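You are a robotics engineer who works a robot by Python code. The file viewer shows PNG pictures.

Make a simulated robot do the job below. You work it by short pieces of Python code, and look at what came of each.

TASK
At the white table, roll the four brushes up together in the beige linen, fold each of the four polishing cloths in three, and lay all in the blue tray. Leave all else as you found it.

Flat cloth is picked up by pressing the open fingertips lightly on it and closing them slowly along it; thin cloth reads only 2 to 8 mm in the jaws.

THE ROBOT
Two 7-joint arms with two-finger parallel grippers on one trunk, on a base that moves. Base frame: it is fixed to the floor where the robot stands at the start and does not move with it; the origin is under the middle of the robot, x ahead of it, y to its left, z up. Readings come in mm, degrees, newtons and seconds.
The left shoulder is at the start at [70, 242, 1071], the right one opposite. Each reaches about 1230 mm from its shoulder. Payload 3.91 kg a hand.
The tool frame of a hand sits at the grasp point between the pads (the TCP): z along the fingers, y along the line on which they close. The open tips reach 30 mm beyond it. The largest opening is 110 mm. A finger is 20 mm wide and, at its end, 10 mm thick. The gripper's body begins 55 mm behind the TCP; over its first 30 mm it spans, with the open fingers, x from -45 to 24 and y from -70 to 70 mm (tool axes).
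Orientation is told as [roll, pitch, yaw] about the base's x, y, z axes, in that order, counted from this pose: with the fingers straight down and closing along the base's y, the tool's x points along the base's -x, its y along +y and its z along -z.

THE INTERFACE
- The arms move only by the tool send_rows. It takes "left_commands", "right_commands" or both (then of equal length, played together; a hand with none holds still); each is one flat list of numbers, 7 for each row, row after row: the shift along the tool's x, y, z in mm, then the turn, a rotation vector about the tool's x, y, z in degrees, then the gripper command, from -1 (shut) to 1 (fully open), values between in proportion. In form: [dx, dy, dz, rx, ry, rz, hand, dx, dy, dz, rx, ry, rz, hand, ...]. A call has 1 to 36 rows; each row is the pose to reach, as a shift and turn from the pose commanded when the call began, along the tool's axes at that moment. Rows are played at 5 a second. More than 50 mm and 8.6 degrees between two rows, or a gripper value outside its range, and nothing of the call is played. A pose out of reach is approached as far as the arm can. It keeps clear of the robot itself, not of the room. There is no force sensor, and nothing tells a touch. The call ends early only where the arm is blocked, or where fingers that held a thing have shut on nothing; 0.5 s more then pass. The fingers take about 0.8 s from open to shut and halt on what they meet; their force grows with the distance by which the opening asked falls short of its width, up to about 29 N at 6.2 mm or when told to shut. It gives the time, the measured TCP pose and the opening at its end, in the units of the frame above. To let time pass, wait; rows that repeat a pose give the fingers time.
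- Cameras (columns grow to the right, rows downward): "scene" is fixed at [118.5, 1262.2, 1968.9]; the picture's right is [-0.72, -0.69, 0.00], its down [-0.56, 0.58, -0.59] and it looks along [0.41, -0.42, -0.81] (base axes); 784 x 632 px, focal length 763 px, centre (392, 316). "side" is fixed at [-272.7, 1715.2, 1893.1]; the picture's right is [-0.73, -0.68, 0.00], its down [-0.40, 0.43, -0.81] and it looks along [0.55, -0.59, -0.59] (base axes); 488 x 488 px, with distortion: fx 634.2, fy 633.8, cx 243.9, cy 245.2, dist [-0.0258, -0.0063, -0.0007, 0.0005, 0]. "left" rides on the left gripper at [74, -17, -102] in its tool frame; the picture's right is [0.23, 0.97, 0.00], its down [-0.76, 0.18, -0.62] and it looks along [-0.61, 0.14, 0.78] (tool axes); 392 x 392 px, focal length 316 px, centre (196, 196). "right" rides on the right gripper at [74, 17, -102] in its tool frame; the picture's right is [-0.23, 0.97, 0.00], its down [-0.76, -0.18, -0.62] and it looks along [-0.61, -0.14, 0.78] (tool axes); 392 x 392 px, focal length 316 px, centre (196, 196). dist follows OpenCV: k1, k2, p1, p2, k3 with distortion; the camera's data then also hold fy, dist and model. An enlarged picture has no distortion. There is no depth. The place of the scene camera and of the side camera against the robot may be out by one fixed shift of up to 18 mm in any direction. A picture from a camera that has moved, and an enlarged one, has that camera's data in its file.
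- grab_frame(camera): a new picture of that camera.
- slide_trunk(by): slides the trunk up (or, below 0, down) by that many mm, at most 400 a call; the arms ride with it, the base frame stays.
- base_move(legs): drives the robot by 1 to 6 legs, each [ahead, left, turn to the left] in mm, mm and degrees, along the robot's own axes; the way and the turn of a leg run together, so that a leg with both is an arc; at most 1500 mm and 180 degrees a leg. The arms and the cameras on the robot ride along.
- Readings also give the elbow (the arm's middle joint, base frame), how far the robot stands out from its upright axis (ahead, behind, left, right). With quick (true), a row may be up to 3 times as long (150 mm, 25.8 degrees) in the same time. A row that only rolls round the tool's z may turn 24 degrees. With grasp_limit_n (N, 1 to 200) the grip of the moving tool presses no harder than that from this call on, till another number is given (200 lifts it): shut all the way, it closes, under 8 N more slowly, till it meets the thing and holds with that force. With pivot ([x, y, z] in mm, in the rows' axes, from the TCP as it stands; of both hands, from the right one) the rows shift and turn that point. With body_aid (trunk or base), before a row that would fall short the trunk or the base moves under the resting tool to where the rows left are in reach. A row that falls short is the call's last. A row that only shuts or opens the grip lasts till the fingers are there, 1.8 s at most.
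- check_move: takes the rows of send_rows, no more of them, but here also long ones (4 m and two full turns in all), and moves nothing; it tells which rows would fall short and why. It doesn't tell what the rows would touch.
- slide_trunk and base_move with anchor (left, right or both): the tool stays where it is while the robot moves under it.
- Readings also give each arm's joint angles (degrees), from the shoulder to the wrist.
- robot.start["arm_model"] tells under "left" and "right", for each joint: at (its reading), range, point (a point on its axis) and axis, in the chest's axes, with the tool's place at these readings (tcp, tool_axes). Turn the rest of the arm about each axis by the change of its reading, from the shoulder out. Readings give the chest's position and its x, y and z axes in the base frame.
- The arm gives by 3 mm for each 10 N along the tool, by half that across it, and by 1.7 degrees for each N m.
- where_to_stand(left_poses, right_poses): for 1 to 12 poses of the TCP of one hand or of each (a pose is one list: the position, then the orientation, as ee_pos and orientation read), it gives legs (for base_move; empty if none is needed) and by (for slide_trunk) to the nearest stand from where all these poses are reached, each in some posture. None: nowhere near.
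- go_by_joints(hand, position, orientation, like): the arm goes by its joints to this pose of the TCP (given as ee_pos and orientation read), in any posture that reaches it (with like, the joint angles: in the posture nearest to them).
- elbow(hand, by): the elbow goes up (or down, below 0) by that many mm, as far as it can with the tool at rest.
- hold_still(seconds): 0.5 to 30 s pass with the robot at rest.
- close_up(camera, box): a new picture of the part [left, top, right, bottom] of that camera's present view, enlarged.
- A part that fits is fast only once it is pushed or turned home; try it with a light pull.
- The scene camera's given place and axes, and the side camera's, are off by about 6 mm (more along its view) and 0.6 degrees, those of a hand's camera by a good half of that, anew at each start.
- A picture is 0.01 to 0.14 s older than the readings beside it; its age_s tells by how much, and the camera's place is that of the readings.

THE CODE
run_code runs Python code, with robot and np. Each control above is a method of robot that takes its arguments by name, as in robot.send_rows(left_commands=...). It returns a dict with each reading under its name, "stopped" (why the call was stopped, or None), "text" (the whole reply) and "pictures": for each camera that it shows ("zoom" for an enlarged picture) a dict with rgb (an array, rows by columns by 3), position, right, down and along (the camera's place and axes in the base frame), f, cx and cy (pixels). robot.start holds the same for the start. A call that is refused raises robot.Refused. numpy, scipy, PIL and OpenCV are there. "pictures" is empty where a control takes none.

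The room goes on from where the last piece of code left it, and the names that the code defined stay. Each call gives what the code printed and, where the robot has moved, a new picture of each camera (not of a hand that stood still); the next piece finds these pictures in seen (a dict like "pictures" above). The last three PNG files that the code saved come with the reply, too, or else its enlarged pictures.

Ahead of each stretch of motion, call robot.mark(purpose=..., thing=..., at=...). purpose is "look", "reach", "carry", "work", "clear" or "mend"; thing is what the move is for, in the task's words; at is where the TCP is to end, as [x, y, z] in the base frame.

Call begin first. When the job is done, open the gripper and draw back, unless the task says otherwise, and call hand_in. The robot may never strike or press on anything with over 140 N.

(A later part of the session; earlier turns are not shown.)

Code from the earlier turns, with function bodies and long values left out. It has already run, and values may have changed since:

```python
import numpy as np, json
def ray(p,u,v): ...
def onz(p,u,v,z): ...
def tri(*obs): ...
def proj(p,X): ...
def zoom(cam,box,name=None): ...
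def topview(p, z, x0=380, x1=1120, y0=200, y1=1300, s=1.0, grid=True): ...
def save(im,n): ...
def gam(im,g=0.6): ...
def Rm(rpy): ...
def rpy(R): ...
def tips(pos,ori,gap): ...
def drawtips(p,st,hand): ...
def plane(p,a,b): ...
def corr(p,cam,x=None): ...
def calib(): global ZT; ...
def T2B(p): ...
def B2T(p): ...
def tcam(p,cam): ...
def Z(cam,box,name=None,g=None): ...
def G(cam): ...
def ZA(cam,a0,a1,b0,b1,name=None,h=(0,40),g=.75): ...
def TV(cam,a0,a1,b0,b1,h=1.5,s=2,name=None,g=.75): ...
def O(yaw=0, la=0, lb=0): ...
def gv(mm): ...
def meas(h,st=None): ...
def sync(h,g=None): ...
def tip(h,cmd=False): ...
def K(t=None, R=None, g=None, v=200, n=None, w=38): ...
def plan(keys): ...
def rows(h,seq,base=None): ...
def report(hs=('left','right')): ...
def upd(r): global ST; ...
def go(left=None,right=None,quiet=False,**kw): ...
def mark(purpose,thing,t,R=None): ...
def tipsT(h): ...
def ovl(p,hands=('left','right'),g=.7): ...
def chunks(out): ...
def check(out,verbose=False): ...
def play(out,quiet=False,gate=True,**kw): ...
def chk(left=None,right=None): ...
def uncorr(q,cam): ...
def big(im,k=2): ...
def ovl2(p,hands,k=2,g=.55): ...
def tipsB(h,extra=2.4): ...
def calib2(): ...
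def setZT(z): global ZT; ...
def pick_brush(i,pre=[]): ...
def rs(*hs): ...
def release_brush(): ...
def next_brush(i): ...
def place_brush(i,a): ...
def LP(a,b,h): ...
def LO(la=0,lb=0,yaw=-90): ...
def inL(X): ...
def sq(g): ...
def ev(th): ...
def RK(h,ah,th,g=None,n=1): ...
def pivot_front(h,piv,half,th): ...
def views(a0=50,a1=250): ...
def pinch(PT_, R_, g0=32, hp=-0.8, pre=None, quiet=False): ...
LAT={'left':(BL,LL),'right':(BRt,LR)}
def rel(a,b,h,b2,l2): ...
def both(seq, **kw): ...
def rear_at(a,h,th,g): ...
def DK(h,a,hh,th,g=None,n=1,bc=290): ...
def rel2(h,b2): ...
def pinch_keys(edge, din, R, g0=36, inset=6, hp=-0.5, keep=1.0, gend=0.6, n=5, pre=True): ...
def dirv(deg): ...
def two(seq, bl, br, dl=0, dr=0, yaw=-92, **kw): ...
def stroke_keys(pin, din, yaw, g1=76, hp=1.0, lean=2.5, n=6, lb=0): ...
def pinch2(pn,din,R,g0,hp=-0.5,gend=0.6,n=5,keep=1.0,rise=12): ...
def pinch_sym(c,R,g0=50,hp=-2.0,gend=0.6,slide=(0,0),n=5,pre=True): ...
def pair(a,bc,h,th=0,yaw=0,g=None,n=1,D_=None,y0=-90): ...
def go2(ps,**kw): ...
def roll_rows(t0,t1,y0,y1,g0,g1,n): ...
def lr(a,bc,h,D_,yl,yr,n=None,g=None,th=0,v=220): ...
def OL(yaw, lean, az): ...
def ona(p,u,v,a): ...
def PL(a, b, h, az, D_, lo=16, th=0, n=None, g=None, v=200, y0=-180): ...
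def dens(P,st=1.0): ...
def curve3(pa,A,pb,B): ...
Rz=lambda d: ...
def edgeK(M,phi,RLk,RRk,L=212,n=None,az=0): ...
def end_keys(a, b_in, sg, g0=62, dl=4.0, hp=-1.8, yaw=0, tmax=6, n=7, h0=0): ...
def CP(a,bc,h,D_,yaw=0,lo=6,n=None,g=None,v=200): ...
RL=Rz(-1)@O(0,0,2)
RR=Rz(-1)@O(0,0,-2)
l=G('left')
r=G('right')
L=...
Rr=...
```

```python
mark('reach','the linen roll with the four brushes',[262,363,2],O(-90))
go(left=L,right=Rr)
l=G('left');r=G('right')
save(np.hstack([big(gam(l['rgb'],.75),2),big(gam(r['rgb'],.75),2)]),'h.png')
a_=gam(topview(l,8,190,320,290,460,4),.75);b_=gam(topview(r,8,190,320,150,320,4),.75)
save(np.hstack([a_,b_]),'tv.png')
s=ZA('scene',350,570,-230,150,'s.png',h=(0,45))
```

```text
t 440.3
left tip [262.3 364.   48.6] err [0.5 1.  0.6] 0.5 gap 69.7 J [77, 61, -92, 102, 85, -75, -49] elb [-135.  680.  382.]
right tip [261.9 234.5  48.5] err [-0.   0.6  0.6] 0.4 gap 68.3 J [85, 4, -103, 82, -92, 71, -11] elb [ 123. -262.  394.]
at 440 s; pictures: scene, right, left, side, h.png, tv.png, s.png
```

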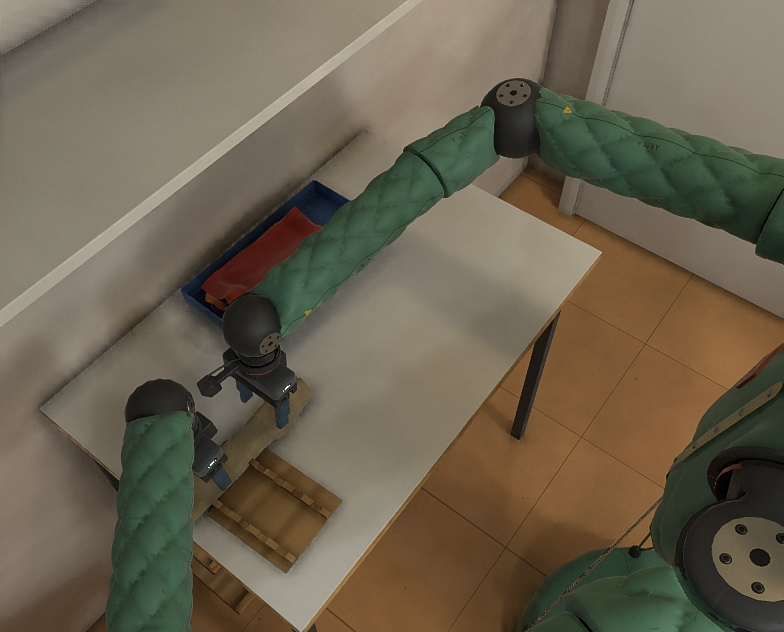

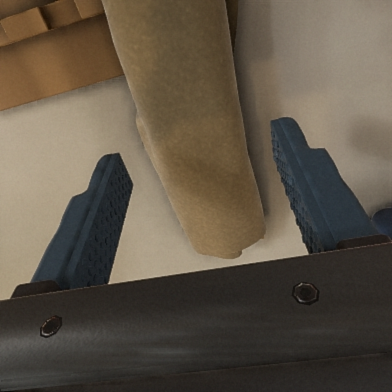

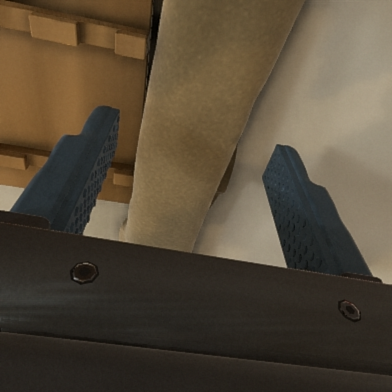

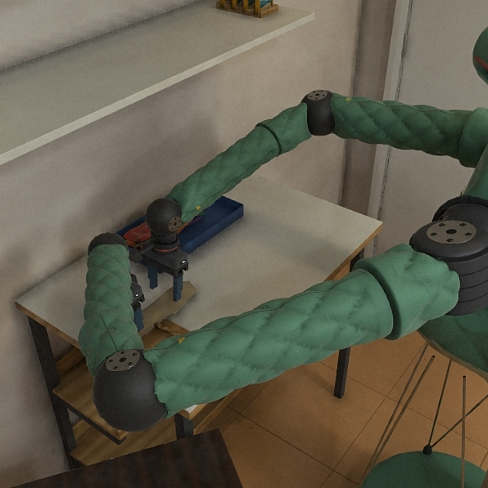

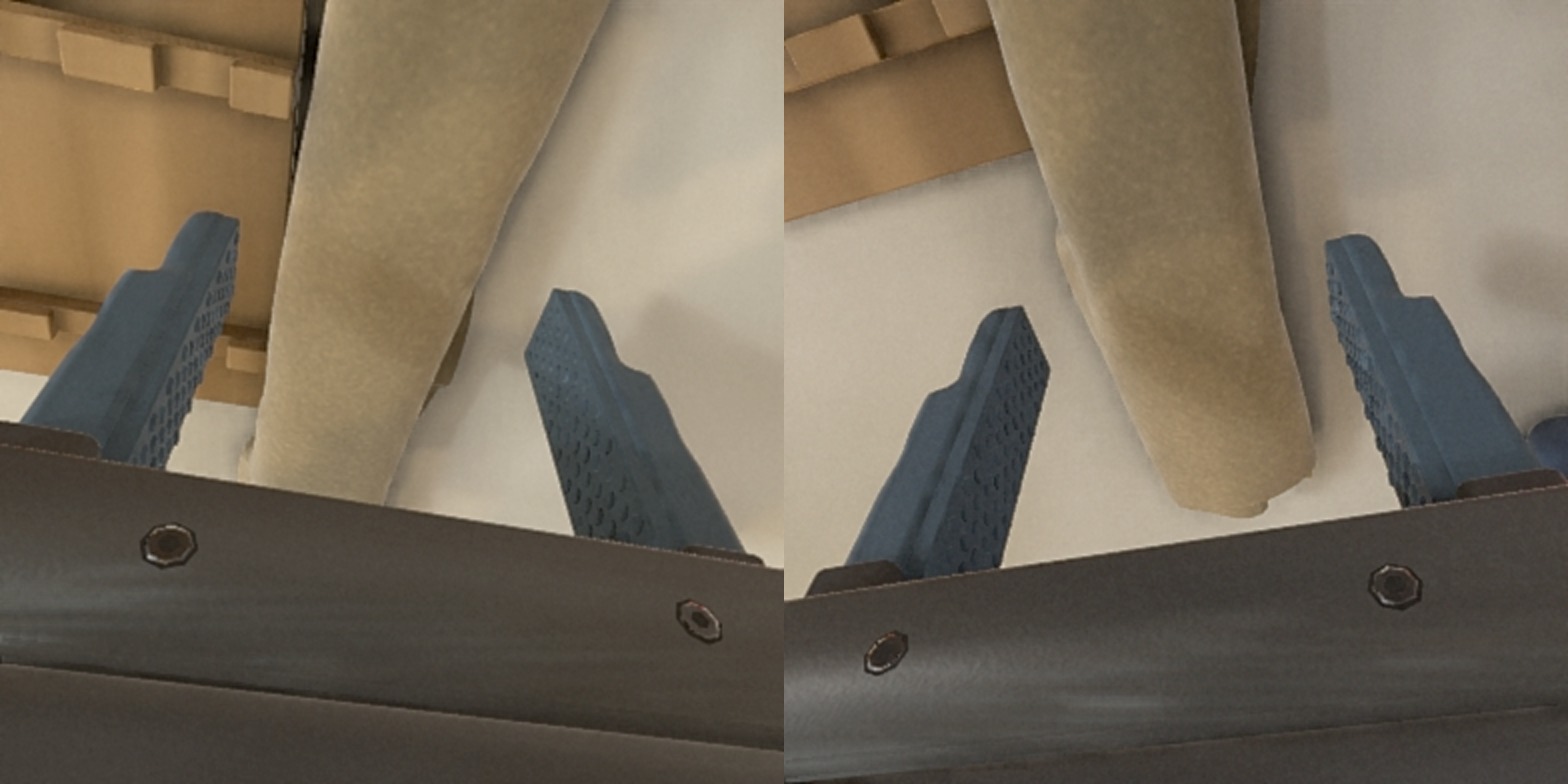

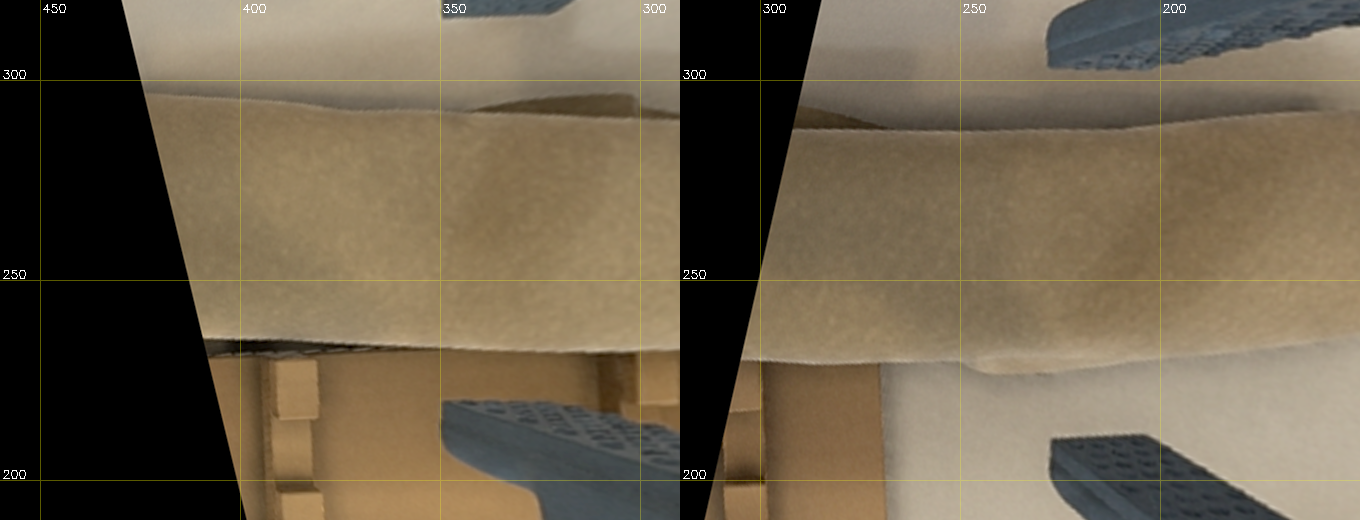

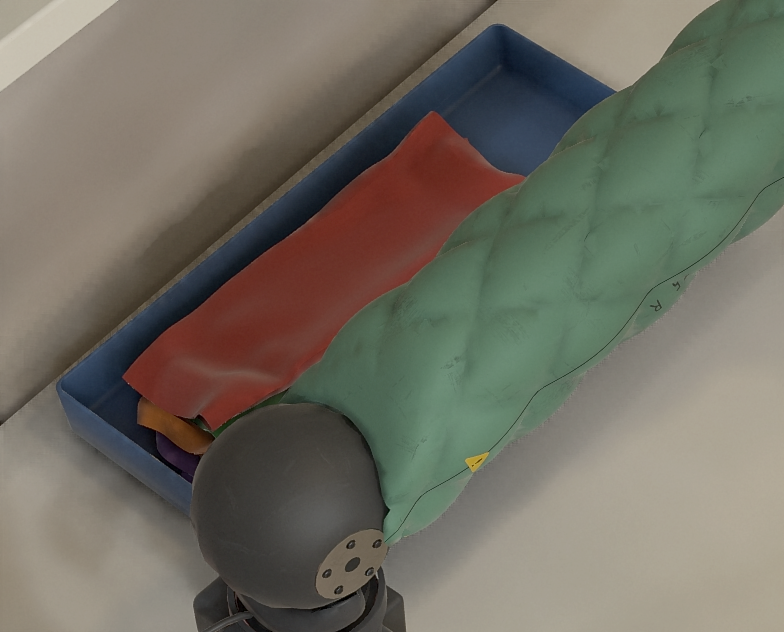

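```python
RLr=O(-90,0,6);RRr=O(-90,0,-6)
L=[K([264,361.5,24],RLr,g=74,n=2),K([264,361.5,7.8],RLr,n=2),K([268.5,361.5,7.8],RLr,g=65,n=1),K([274,361.5,7.8],RLr,g=57,n=1),K([275,361.5,6.5],RLr,n=1),K([275,361.5,1.2],RLr,n=1),K([274.5,361.5,1.2],RLr,g=47,n=1),K([274,361.5,1.2],RLr,g=38,n=1),K(g=29,n=1),K(g=22,n=1),K(n=3)]
Rr=[K([259,232.5,22],RRr,g=76,n=2),K([259,232.5,1.6],RRr,n=2),K([264,232.5,1.2],RRr,g=66,n=1),K([269.5,232.5,1.2],RRr,g=57,n=1),K([270.6,232.5,1.2],RRr,n=1),K(n=1),K(g=47,n=1),K(g=38,n=1),K(g=29,n=1),K(g=22,n=1),K(n=3)]
go(left=L,right=Rr,grasp_limit_n=12)
l=G('left');r=G('right')
save(np.hstack([big(gam(l['rgb'],.75),2),big(gam(r['rgb'],.75),2)]),'h.png')
s=ZA('scene',200,320,120,450,'s.png',h=(0,45))
d=ZA('side',200,320,120,450,'d.png',h=(0,45))
```

```text
STOPPED stopped in row 11 (right hand): the held thing left the tool; the commanded pose is now the measured one
t: 448.9
left_ee_pos: [678.6, 1097.3, 832.4]
left_orientation: [-0.3, -5.9, -83.6]
left_finger_gap: 28.6
left_joint angles: [75.0, 59.3, -93.5, 99.0, 83.9, -71.3, -50.1]
left_elbow: [252.0, 1356.0, 1166.0]
right_ee_pos: [690.7, 962.5, 831.7]
right_orientation: [-0.2, 5.8, -84.0]
right_finger_gap: 28.3
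right_joint angles: [82.3, 3.1, -103.9, 78.7, -93.9, 68.6, -12.7]
right_elbow: [594.0, 465.0, 1166.0]
left joints allow a turn about the tool's z of: [120.0, -220.0]
right joints allow a turn about the tool's z of: [210.0, -150.0]
trunk travel left (down, up): [-693.0, 247.0]
robot x, y, heading: [-35.0, 628.8, 6.8]
stands out: [830.0, 270.0, 780.0, 320.0]
chest position: [-22.6, 637.3, 1246.9]
chest axes: [[0.9936, 0.1124, -0.0103], [-0.1125, 0.9936, -0.0044], [0.0098, 0.0056, 0.9999]]
stopped in row 11 (right hand): the held thing left the tool; the commanded pose is now the measured one
left tip [273.2 362.9   2.1] err [-0.6  1.3  0.9] 0.3 gap 28.6 J [75, 59, -94, 99, 84, -71, -50] elb [-122.  670.  366.]
right tip [270.6 233.7   1.4] err [0.1 1.3 0.2] 0.4 gap 28.3 J [82, 3, -104, 79, -94, 69, -13] elb [ 120. -253.  366.]
Traceback (most recent call last):
  File "code184", line 4, in <module>
    go(left=L,right=Rr,grasp_limit_n=12)
    ~~^^^^^^^^^^^^^^^^^^^^^^^^^^^^^^^^^^
  File "code9", line 56, in go
    return play(plan({h:k for h,k in(('left',left),('right',right)) if k}),quiet,**kw)
  File "code15", line 23, in play
    print('STOPPED',r['stopped']);print(r['text']);report(hs);raise RuntimeError('stopped')
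                                                              ^^^^^^^^^^^^^^^^^^^^^^^^^^^^^
RuntimeError: stopped
at 449 s; pictures: scene, right, left, side
```

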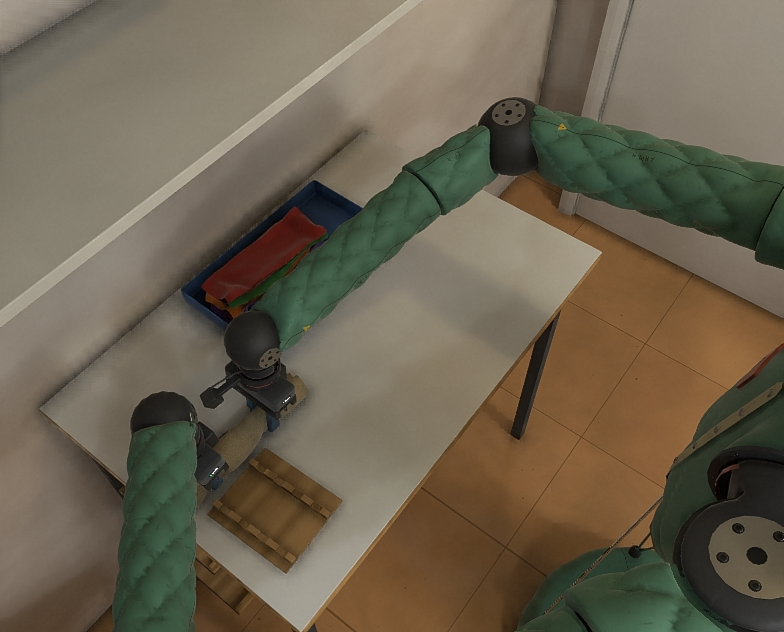

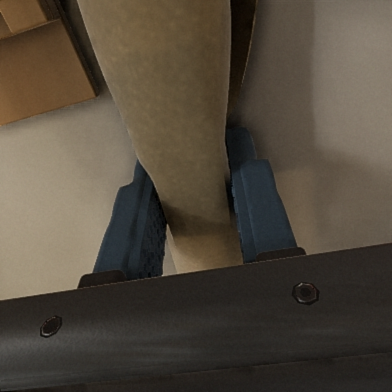

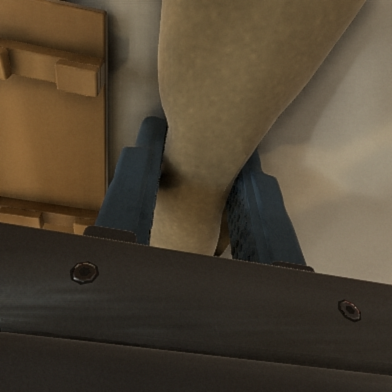

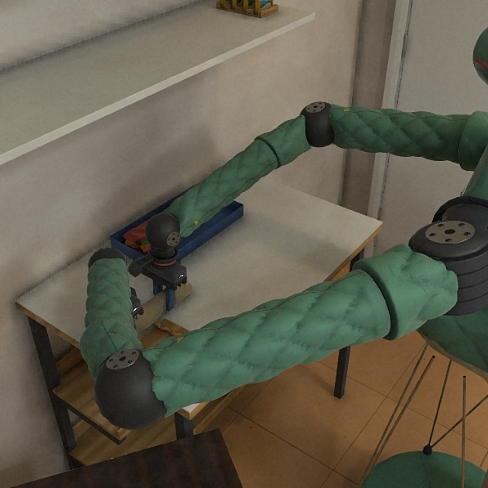

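```python
rs()
go(left=[K([274,362,1.2],RLr,g=22,n=1),K(n=1)],right=[K([270.6,233,1.2],RRr,g=22,n=1),K(n=1)],grasp_limit_n=12)
l=G('left');r=G('right')
save(np.hstack([big(gam(l['rgb'],.65),2),big(gam(r['rgb'],.65),2)]),'h.png')
s=ZA('scene',200,320,120,450,'s.png',h=(0,45))
d=ZA('side',200,320,120,450,'d.png',h=(0,45))
```

```text
t 452.1
left tip [273.5 362.    2. ] err [-0.4 -0.1  0.8] 0.5 gap 28.0 J [75, 59, -94, 99, 84, -71, -50] elb [-121.  670.  366.]
right tip [270.9 232.8   1.6] err [ 0.2 -0.3  0.4] 0.2 gap 28.0 J [82, 3, -104, 79, -94, 68, -13] elb [ 120. -256.  366.]
at 452 s; pictures: scene, side, h.png, s.png, d.png
```

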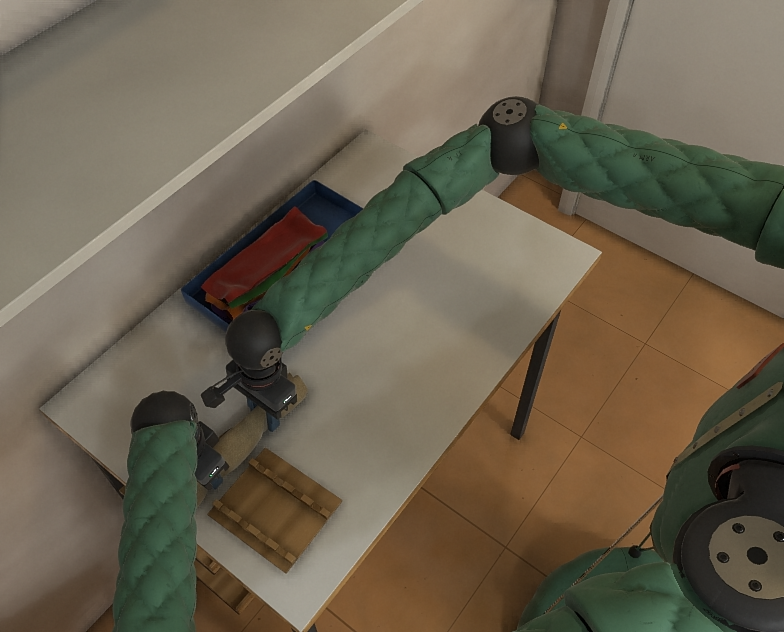

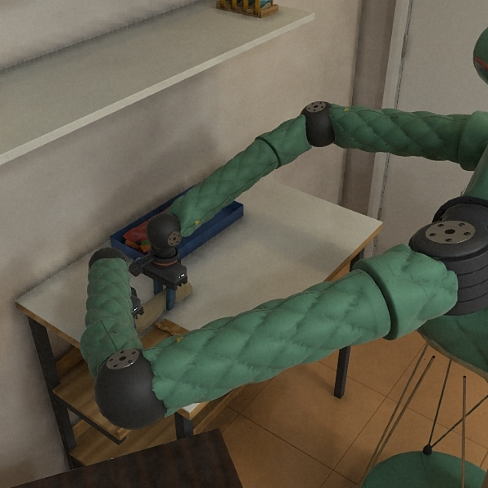

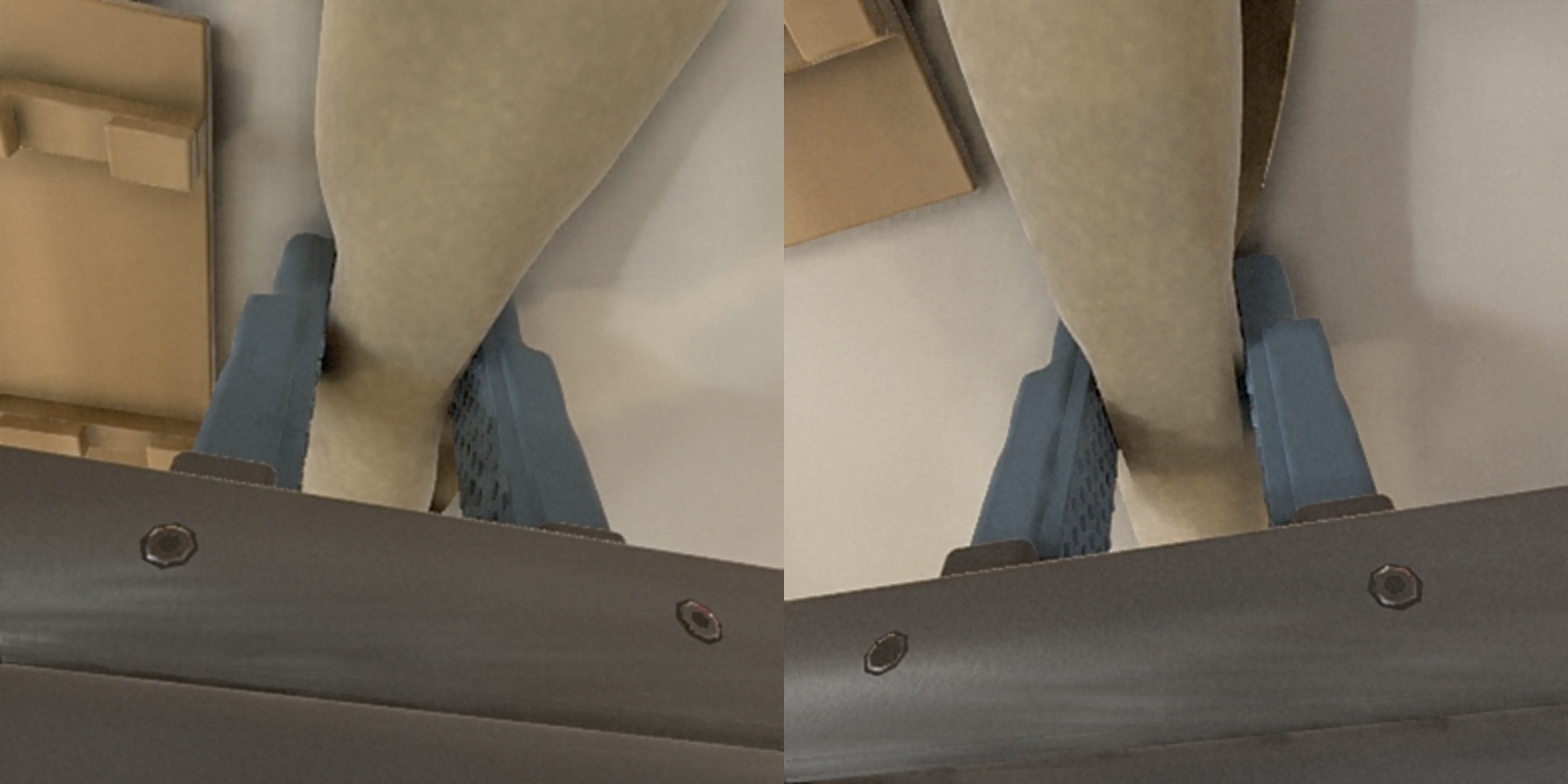

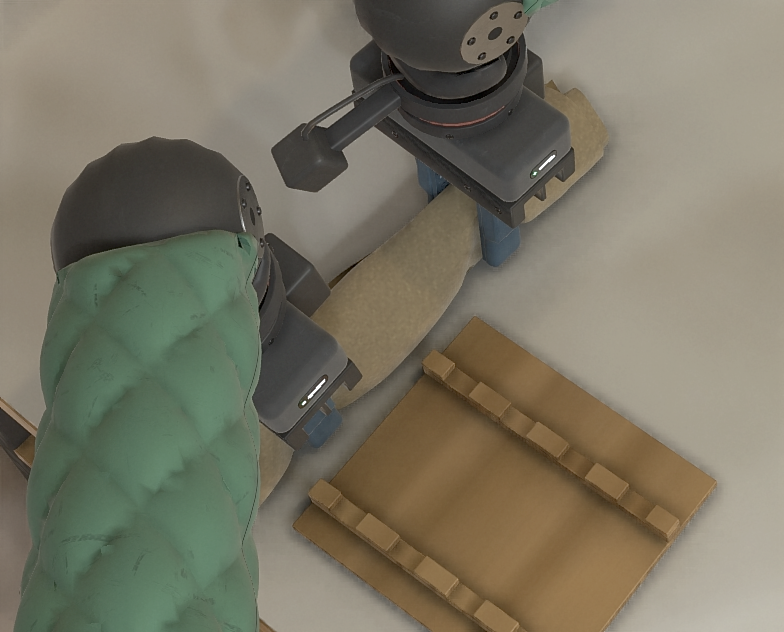

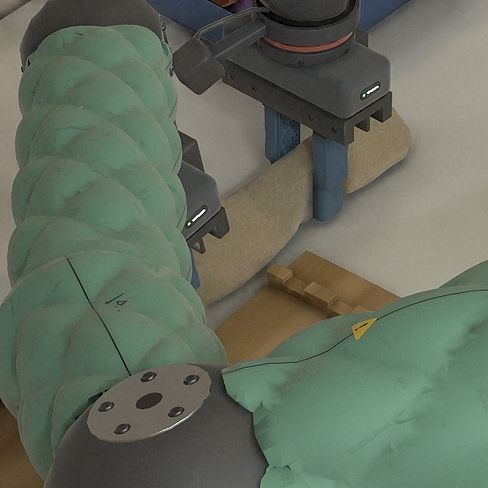

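```python
def RP(a,bc,h,th=0,g=None,n=1):
    # roll carry pose; axis along the tray (-1.5 deg)
    return K([a+1.7,bc+72,h],O(-90,th,6),g=g,n=n),K([a-1.7,bc-57,h],O(-90,th,-6),g=g,n=n)
mark('carry','the linen roll with the four brushes',[403,31,11],O(-90))
go2([RP(273,290,6,n=1),RP(275,289,18,n=2),RP(281,275,42,2,n=3)])
l=G('left');r=G('right')
save(np.hstack([big(gam(l['rgb'],.65),2),big(gam(r['rgb'],.65),2)]),'h.png')
s=ZA('scene',220,340,100,440,'s.png',h=(0,75))
d=ZA('side',220,340,100,440,'d.png',h=(0,75))
```

```text
t 453.7
left tip [282.  346.8  41.9] err [-0.7 -0.3 -0.1] 0.2 gap 27.7 J [77, 58, -92, 99, 86, -76, -50] elb [-110.  663.  376.]
right tip [279.2 217.8  42.1] err [-0.2 -0.2  0.1] 0.4 gap 27.7 J [84, 5, -102, 80, -91, 71, -14] elb [ 122. -272.  386.]
at 454 s; pictures: scene, right, left, side, h.png, s.png, d.png
```

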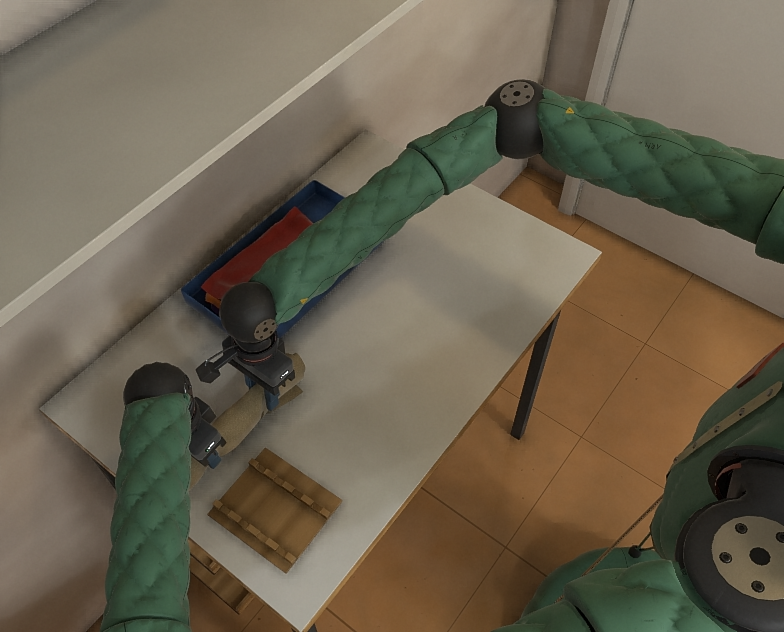

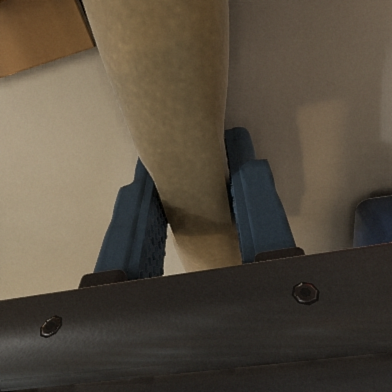

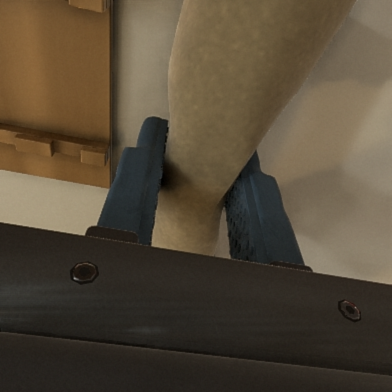

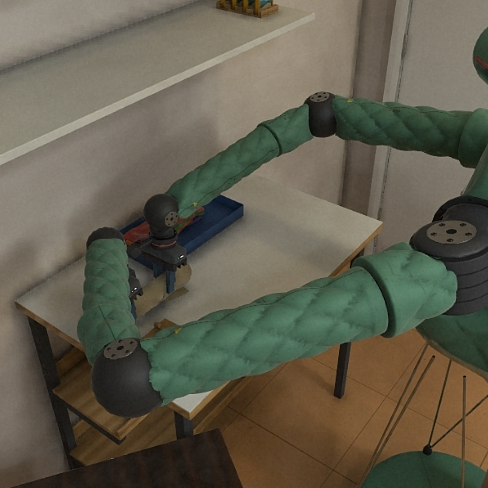

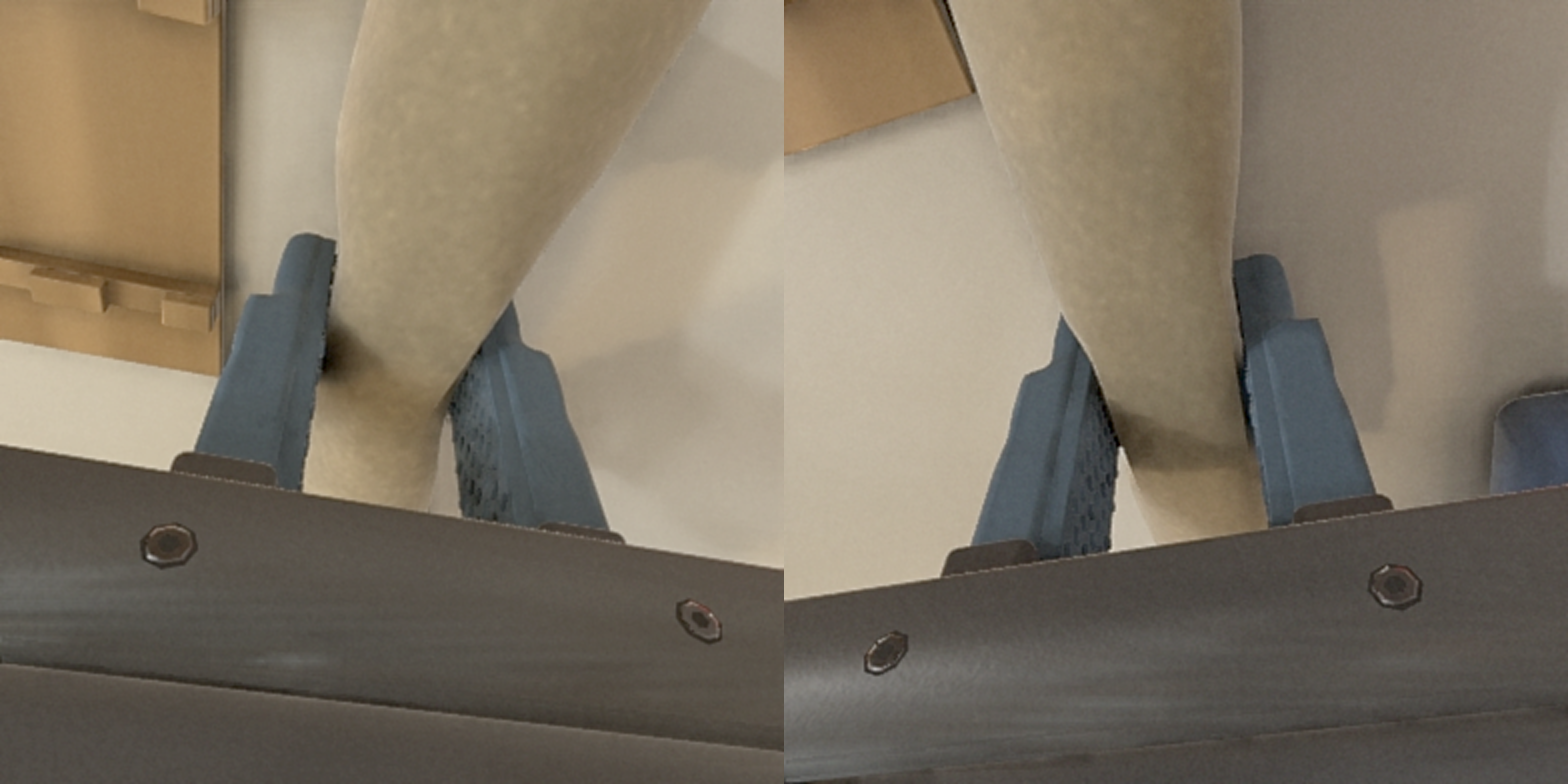

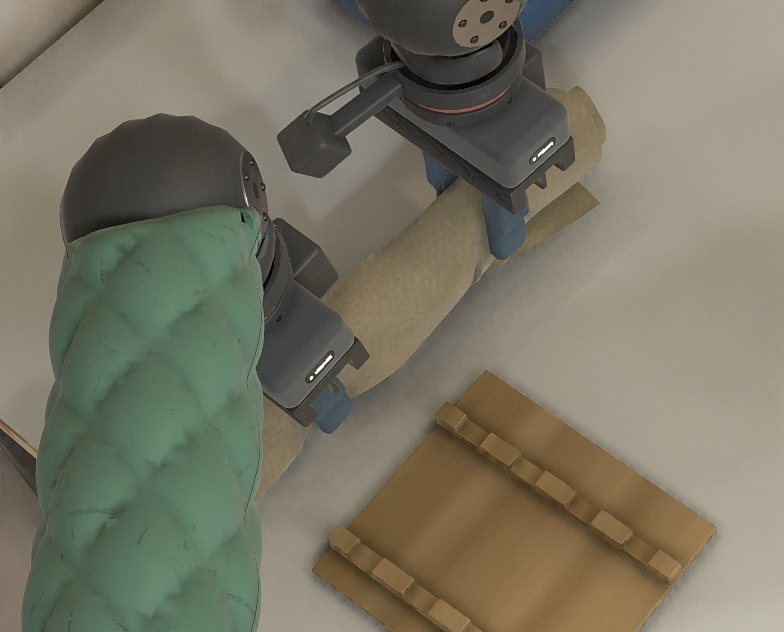

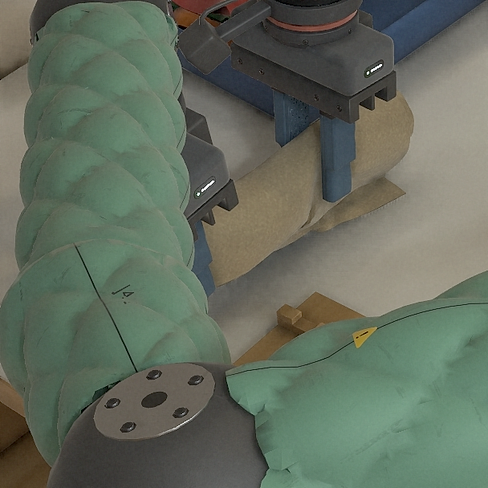

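```python
print(tri((s,599,206),(d,407,194)))
print(curve3(s,[(570,224),(540,242),(510,262),(478,282),(440,322),(400,365),(360,396)],d,[(407,194),(380,207),(350,220),(325,231),(305,233),(270,255),(240,277),(215,287)]))
s1=ZA('scene',240,320,100,240,'s.png',h=(0,60),g=.65)
d1=ZA('side',240,320,100,260,'d.png',h=(0,60),g=.65)
s2=ZA('scene',240,320,340,440,'s2.png',h=(0,60),g=.65)
```

```text
(array([254.5, 152.4,   3.1]), [0.7, 0.7])
[[array([262., 171.,   1.])], [array([267., 190.,   2.])], [array([270., 211.,   5.])], [array([270., 235.,  16.])], [array([263., 270.,  31.])], [array([259., 304.,  38.])], [array([262., 330.,  42.])]]
at 454 s; pictures: s.png, d.png, s2.png
```

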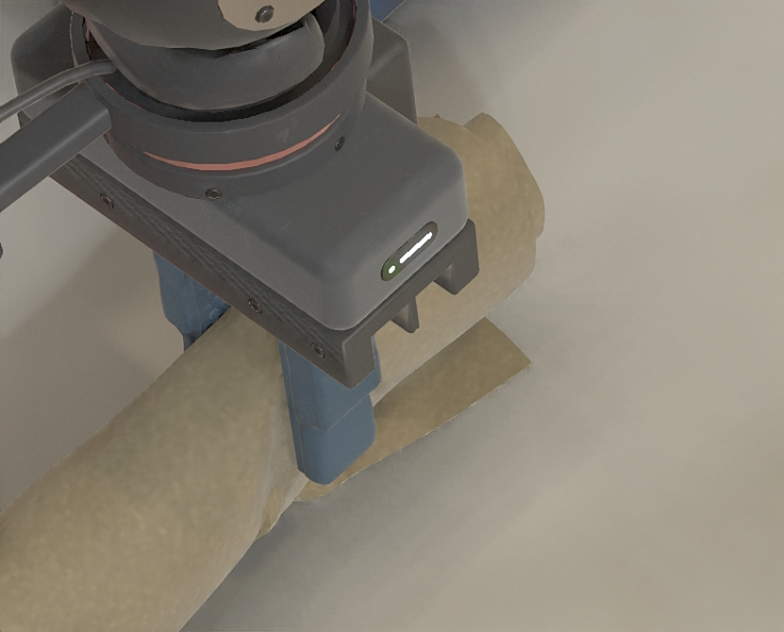

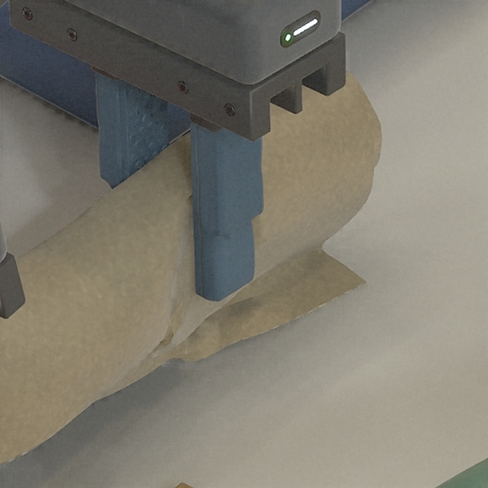

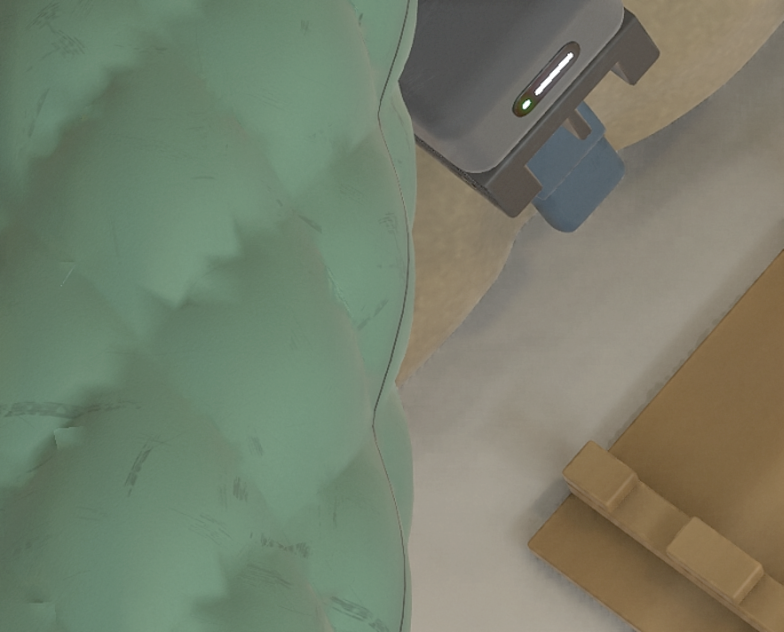

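```python
P=[RP(290,235,80,4,n=3),RP(318,140,110,6,n=3),RP(385,25,114,8,n=4),RP(436,-33,108,9,n=3),RP(446,-41,88,10,n=2),RP(446,-41,76,10,n=1)]
P2=[RP(442,-41,62,11,n=1),RP(432,-41,47,12,n=1),RP(420,-41,32,13,n=1),RP(409,-41,19,13,n=1),RP(403,-41,11.5,13,n=2)]
ok=chk(left=[p_[0] for p_ in P+P2],right=[p_[1] for p_ in P+P2])
if ok:
    go2(P)
    l=G('left');r=G('right')
    save(np.hstack([big(gam(l['rgb'],.65),2),big(gam(r['rgb'],.65),2)]),'h.png')
    s=ZA('scene',350,500,-230,150,'s.png',h=(0,110))
    d=ZA('side',350,500,-230,150,'d.png',h=(0,110))
```

```text
22 rows: every row is in reach
STOPPED stopped in row 4 (left hand): the held thing left the tool; the commanded pose is now the measured one
t: 455.0
left_ee_pos: [711.2, 1028.9, 915.3]
left_orientation: [-4.2, -5.8, -83.5]
left_finger_gap: 21.0
left_joint angles: [80.3, 53.5, -91.1, 98.6, 89.6, -80.6, -45.6]
left_elbow: [304.0, 1329.0, 1187.0]
right_ee_pos: [722.8, 892.8, 915.1]
right_orientation: [-4.1, 6.2, -84.3]
right_finger_gap: 20.4
right_joint angles: [86.4, 10.7, -99.7, 83.4, -87.1, 74.3, -17.4]
right_elbow: [603.0, 394.0, 1207.0]
left joints allow a turn about the tool's z of: [120.0, -220.0]
right joints allow a turn about the tool's z of: [190.0, -150.0]
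trunk travel left (down, up): [-692.0, 248.0]
robot x, y, heading: [-35.1, 628.9, 6.8]
stands out: [860.0, 270.0, 740.0, 390.0]
chest position: [-21.3, 634.4, 1246.1]
chest axes: [[0.9935, 0.1134, -0.0112], [-0.1134, 0.9935, -0.002], [0.0109, 0.0032, 0.9999]]
stopped in row 4 (left hand): the held thing left the tool; the commanded pose is now the measured one
left tip [296.1 291.4  85. ] err [-154.6  260.2    9.4] 5.8 gap 21.0 J [80, 54, -91, 99, 90, -81, -46] elb [-74. 637. 386.]
right tip [292.8 161.1  84.9] err [-154.5  259.     9.2] 5.9 gap 20.4 J [86, 11, -100, 83, -87, 74, -17] elb [ 121. -325.  406.]
Traceback (most recent call last):
  File "code188", line 5, in <module>
    go2(P)
    ~~~^^^
  File "code62", line 6, in go2
    def go2(ps,**kw): return go(left=[p_[0] for p_ in ps],right=[p_[1] for p_ in ps],**kw)
                             ~~^^^^^^^^^^^^^^^^^^^^^^^^^^^^^^^^^^^^^^^^^^^^^^^^^^^^^^^^^^^
  File "code9", line 56, in go
    return play(plan({h:k for h,k in(('left',left),('right',right)) if k}),quiet,**kw)
  File "code15", line 23, in play
    print('STOPPED',r['stopped']);print(r['text']);report(hs);raise RuntimeError('stopped')
                                                              ^^^^^^^^^^^^^^^^^^^^^^^^^^^^^
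RuntimeError: stopped
at 455 s; pictures: scene, right, left, side
```

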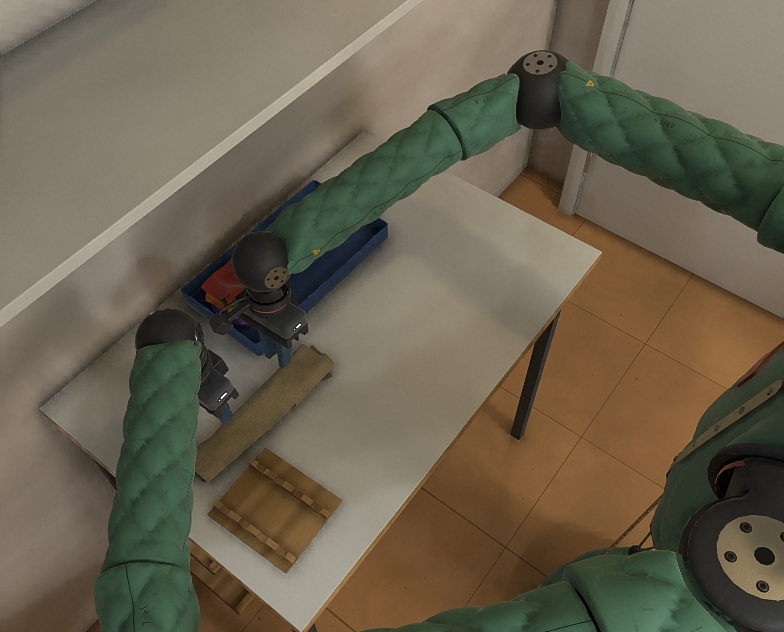

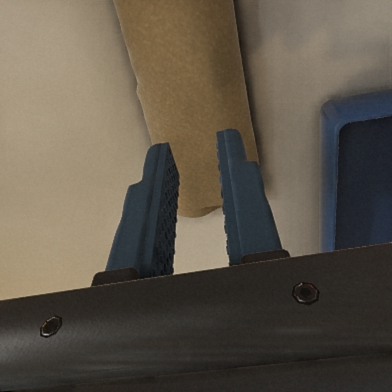

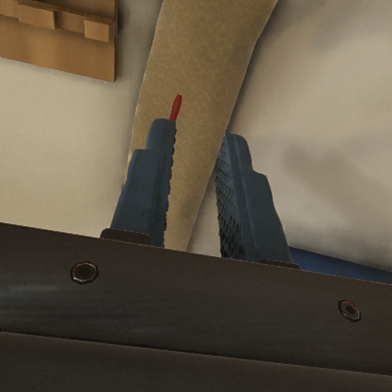

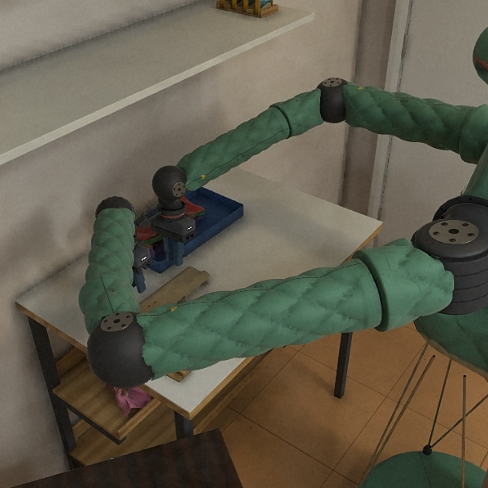

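```python
rs()
l=G('left');r=G('right')
save(np.hstack([big(gam(l['rgb'],.65),2),big(gam(r['rgb'],.65),2)]),'h.png')
s=ZA('scene',220,340,70,420,'s.png',h=(0,45),g=.65)
d=ZA('side',220,340,70,420,'d.png',h=(0,45),g=.65)
```

```text
at 456 s; pictures: h.png, s.png, d.png
```

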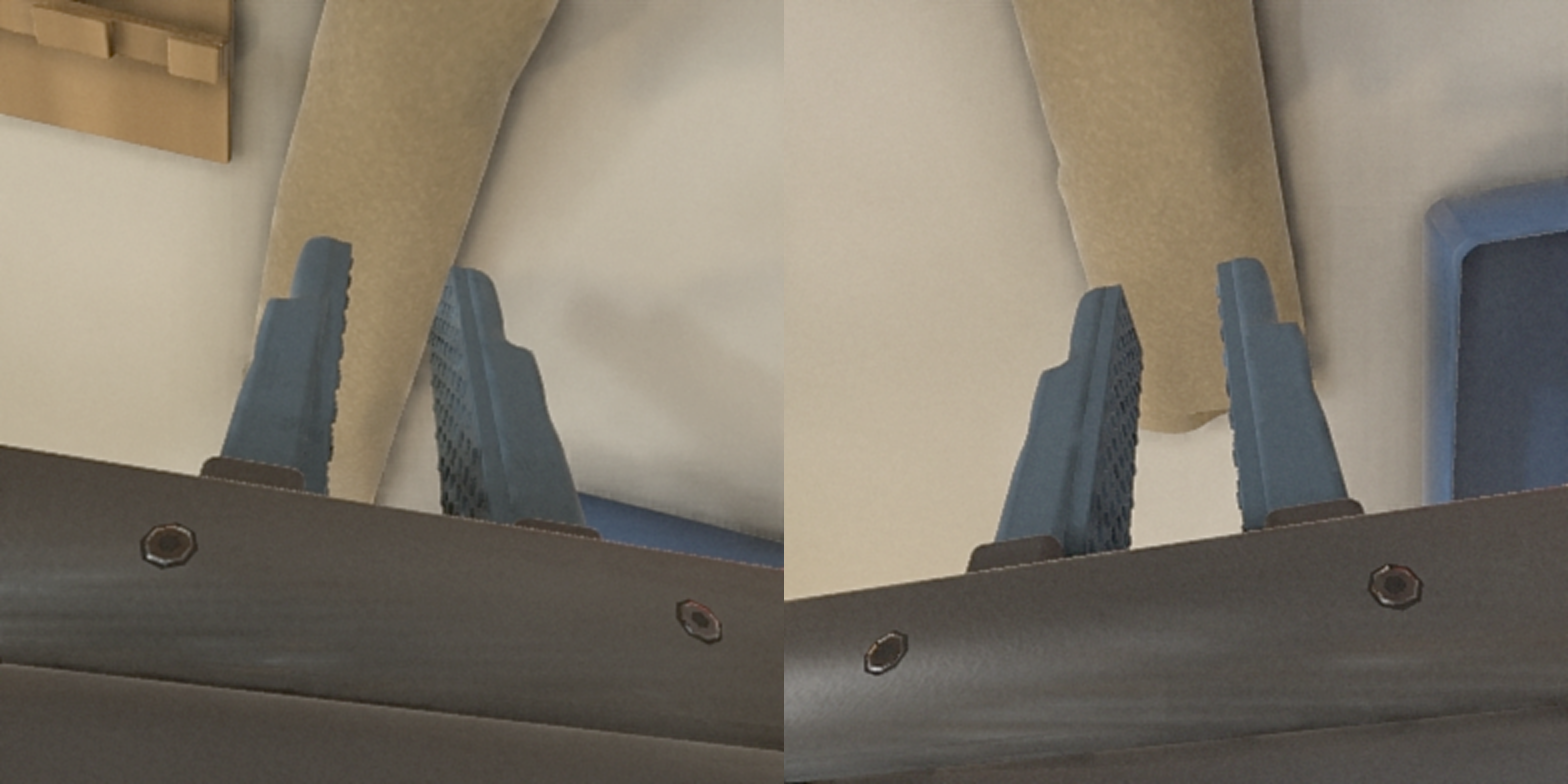

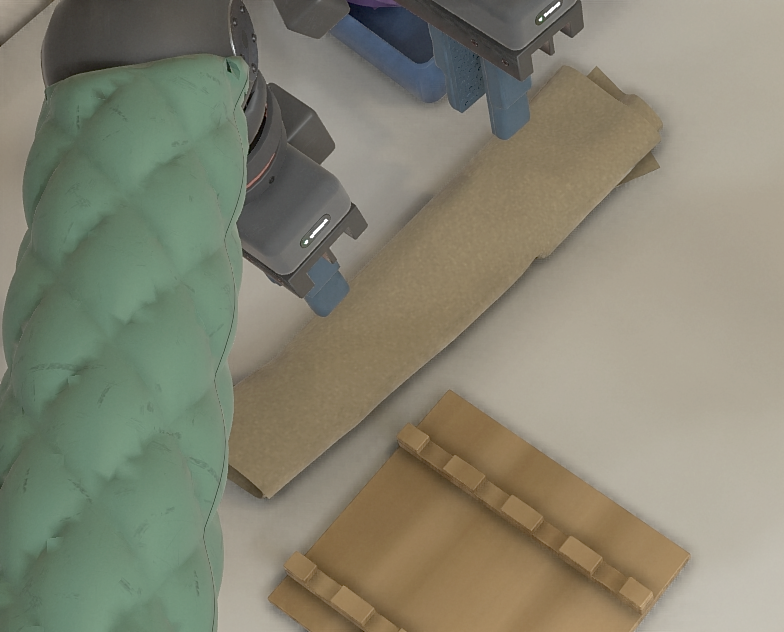

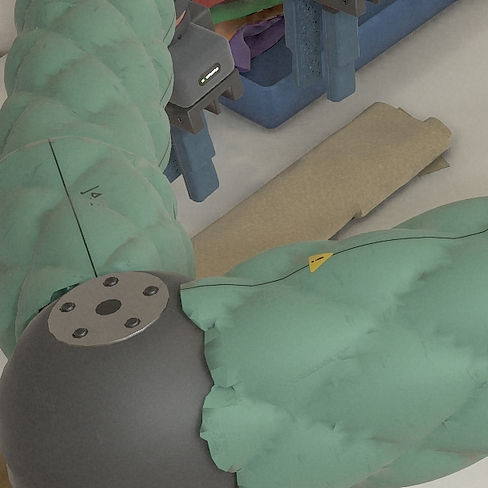

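```python
zl=Z('left',[120,50,240,170],'zl.png',.65)
s1=ZA('scene',230,330,70,200,'s1.png',h=(0,35),g=.65)
s2=ZA('scene',230,330,280,410,'s2.png',h=(0,35),g=.65)
```

```text
at 456 s; pictures: zl.png, s1.png, s2.png
```

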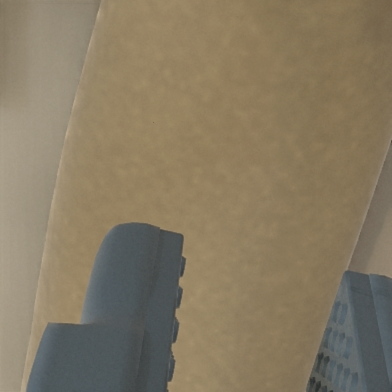

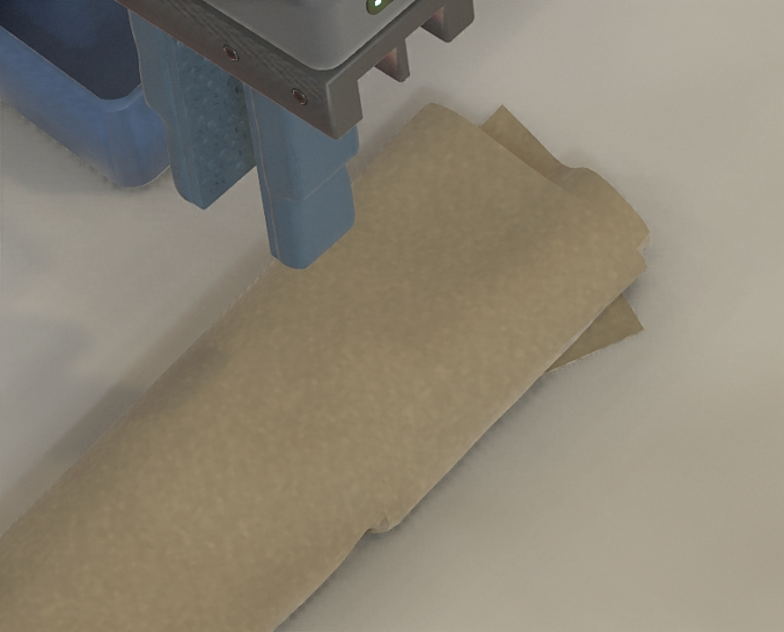

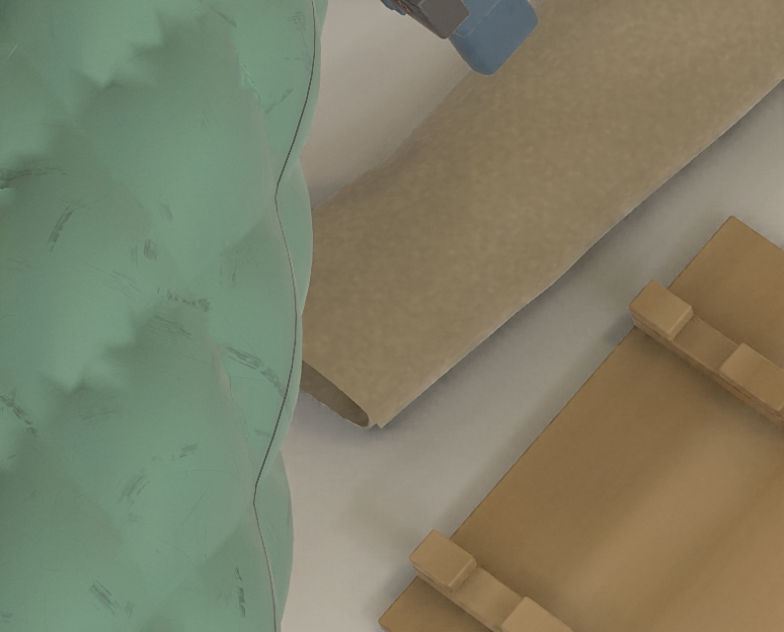

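```python
print('red tip',[onz(l,178,96,z).round(0) for z in (10,20,30)])
sv=ZA('scene',220,340,70,420,None,h=(0,25))
ims=[gam(topview(p_,9,220,350,60,420,3),.65) for p_ in (sv,l,r)]
save(np.vstack(ims),'tv.png')
print(tri((s,660,168),(d,451,167)),tri((s,595,67),(d,399,107)),tri((s,565,66),(d,378,102)),tri((s,547,258),(d,364,217)),tri((s,662,130),(d,452,138)))
```

```text
red tip [array([280., 275.,  10.]), array([281., 280.,  20.]), array([281., 285.,  30.])]
(array([236.2,  95.4,   0. ]), [0.6, 0.6]) (array([308.2,  67.7,   3.3]), [0.3, 0.3]) (array([317. ,  81.5,  12.7]), [1.0, 1.0]) (array([246.1, 178.7,   5.4]), [0.6, 0.6]) (array([245.8,  81.5,  13.1]), [0.3, 0.3])
at 456 s; pictures: tv.png
```

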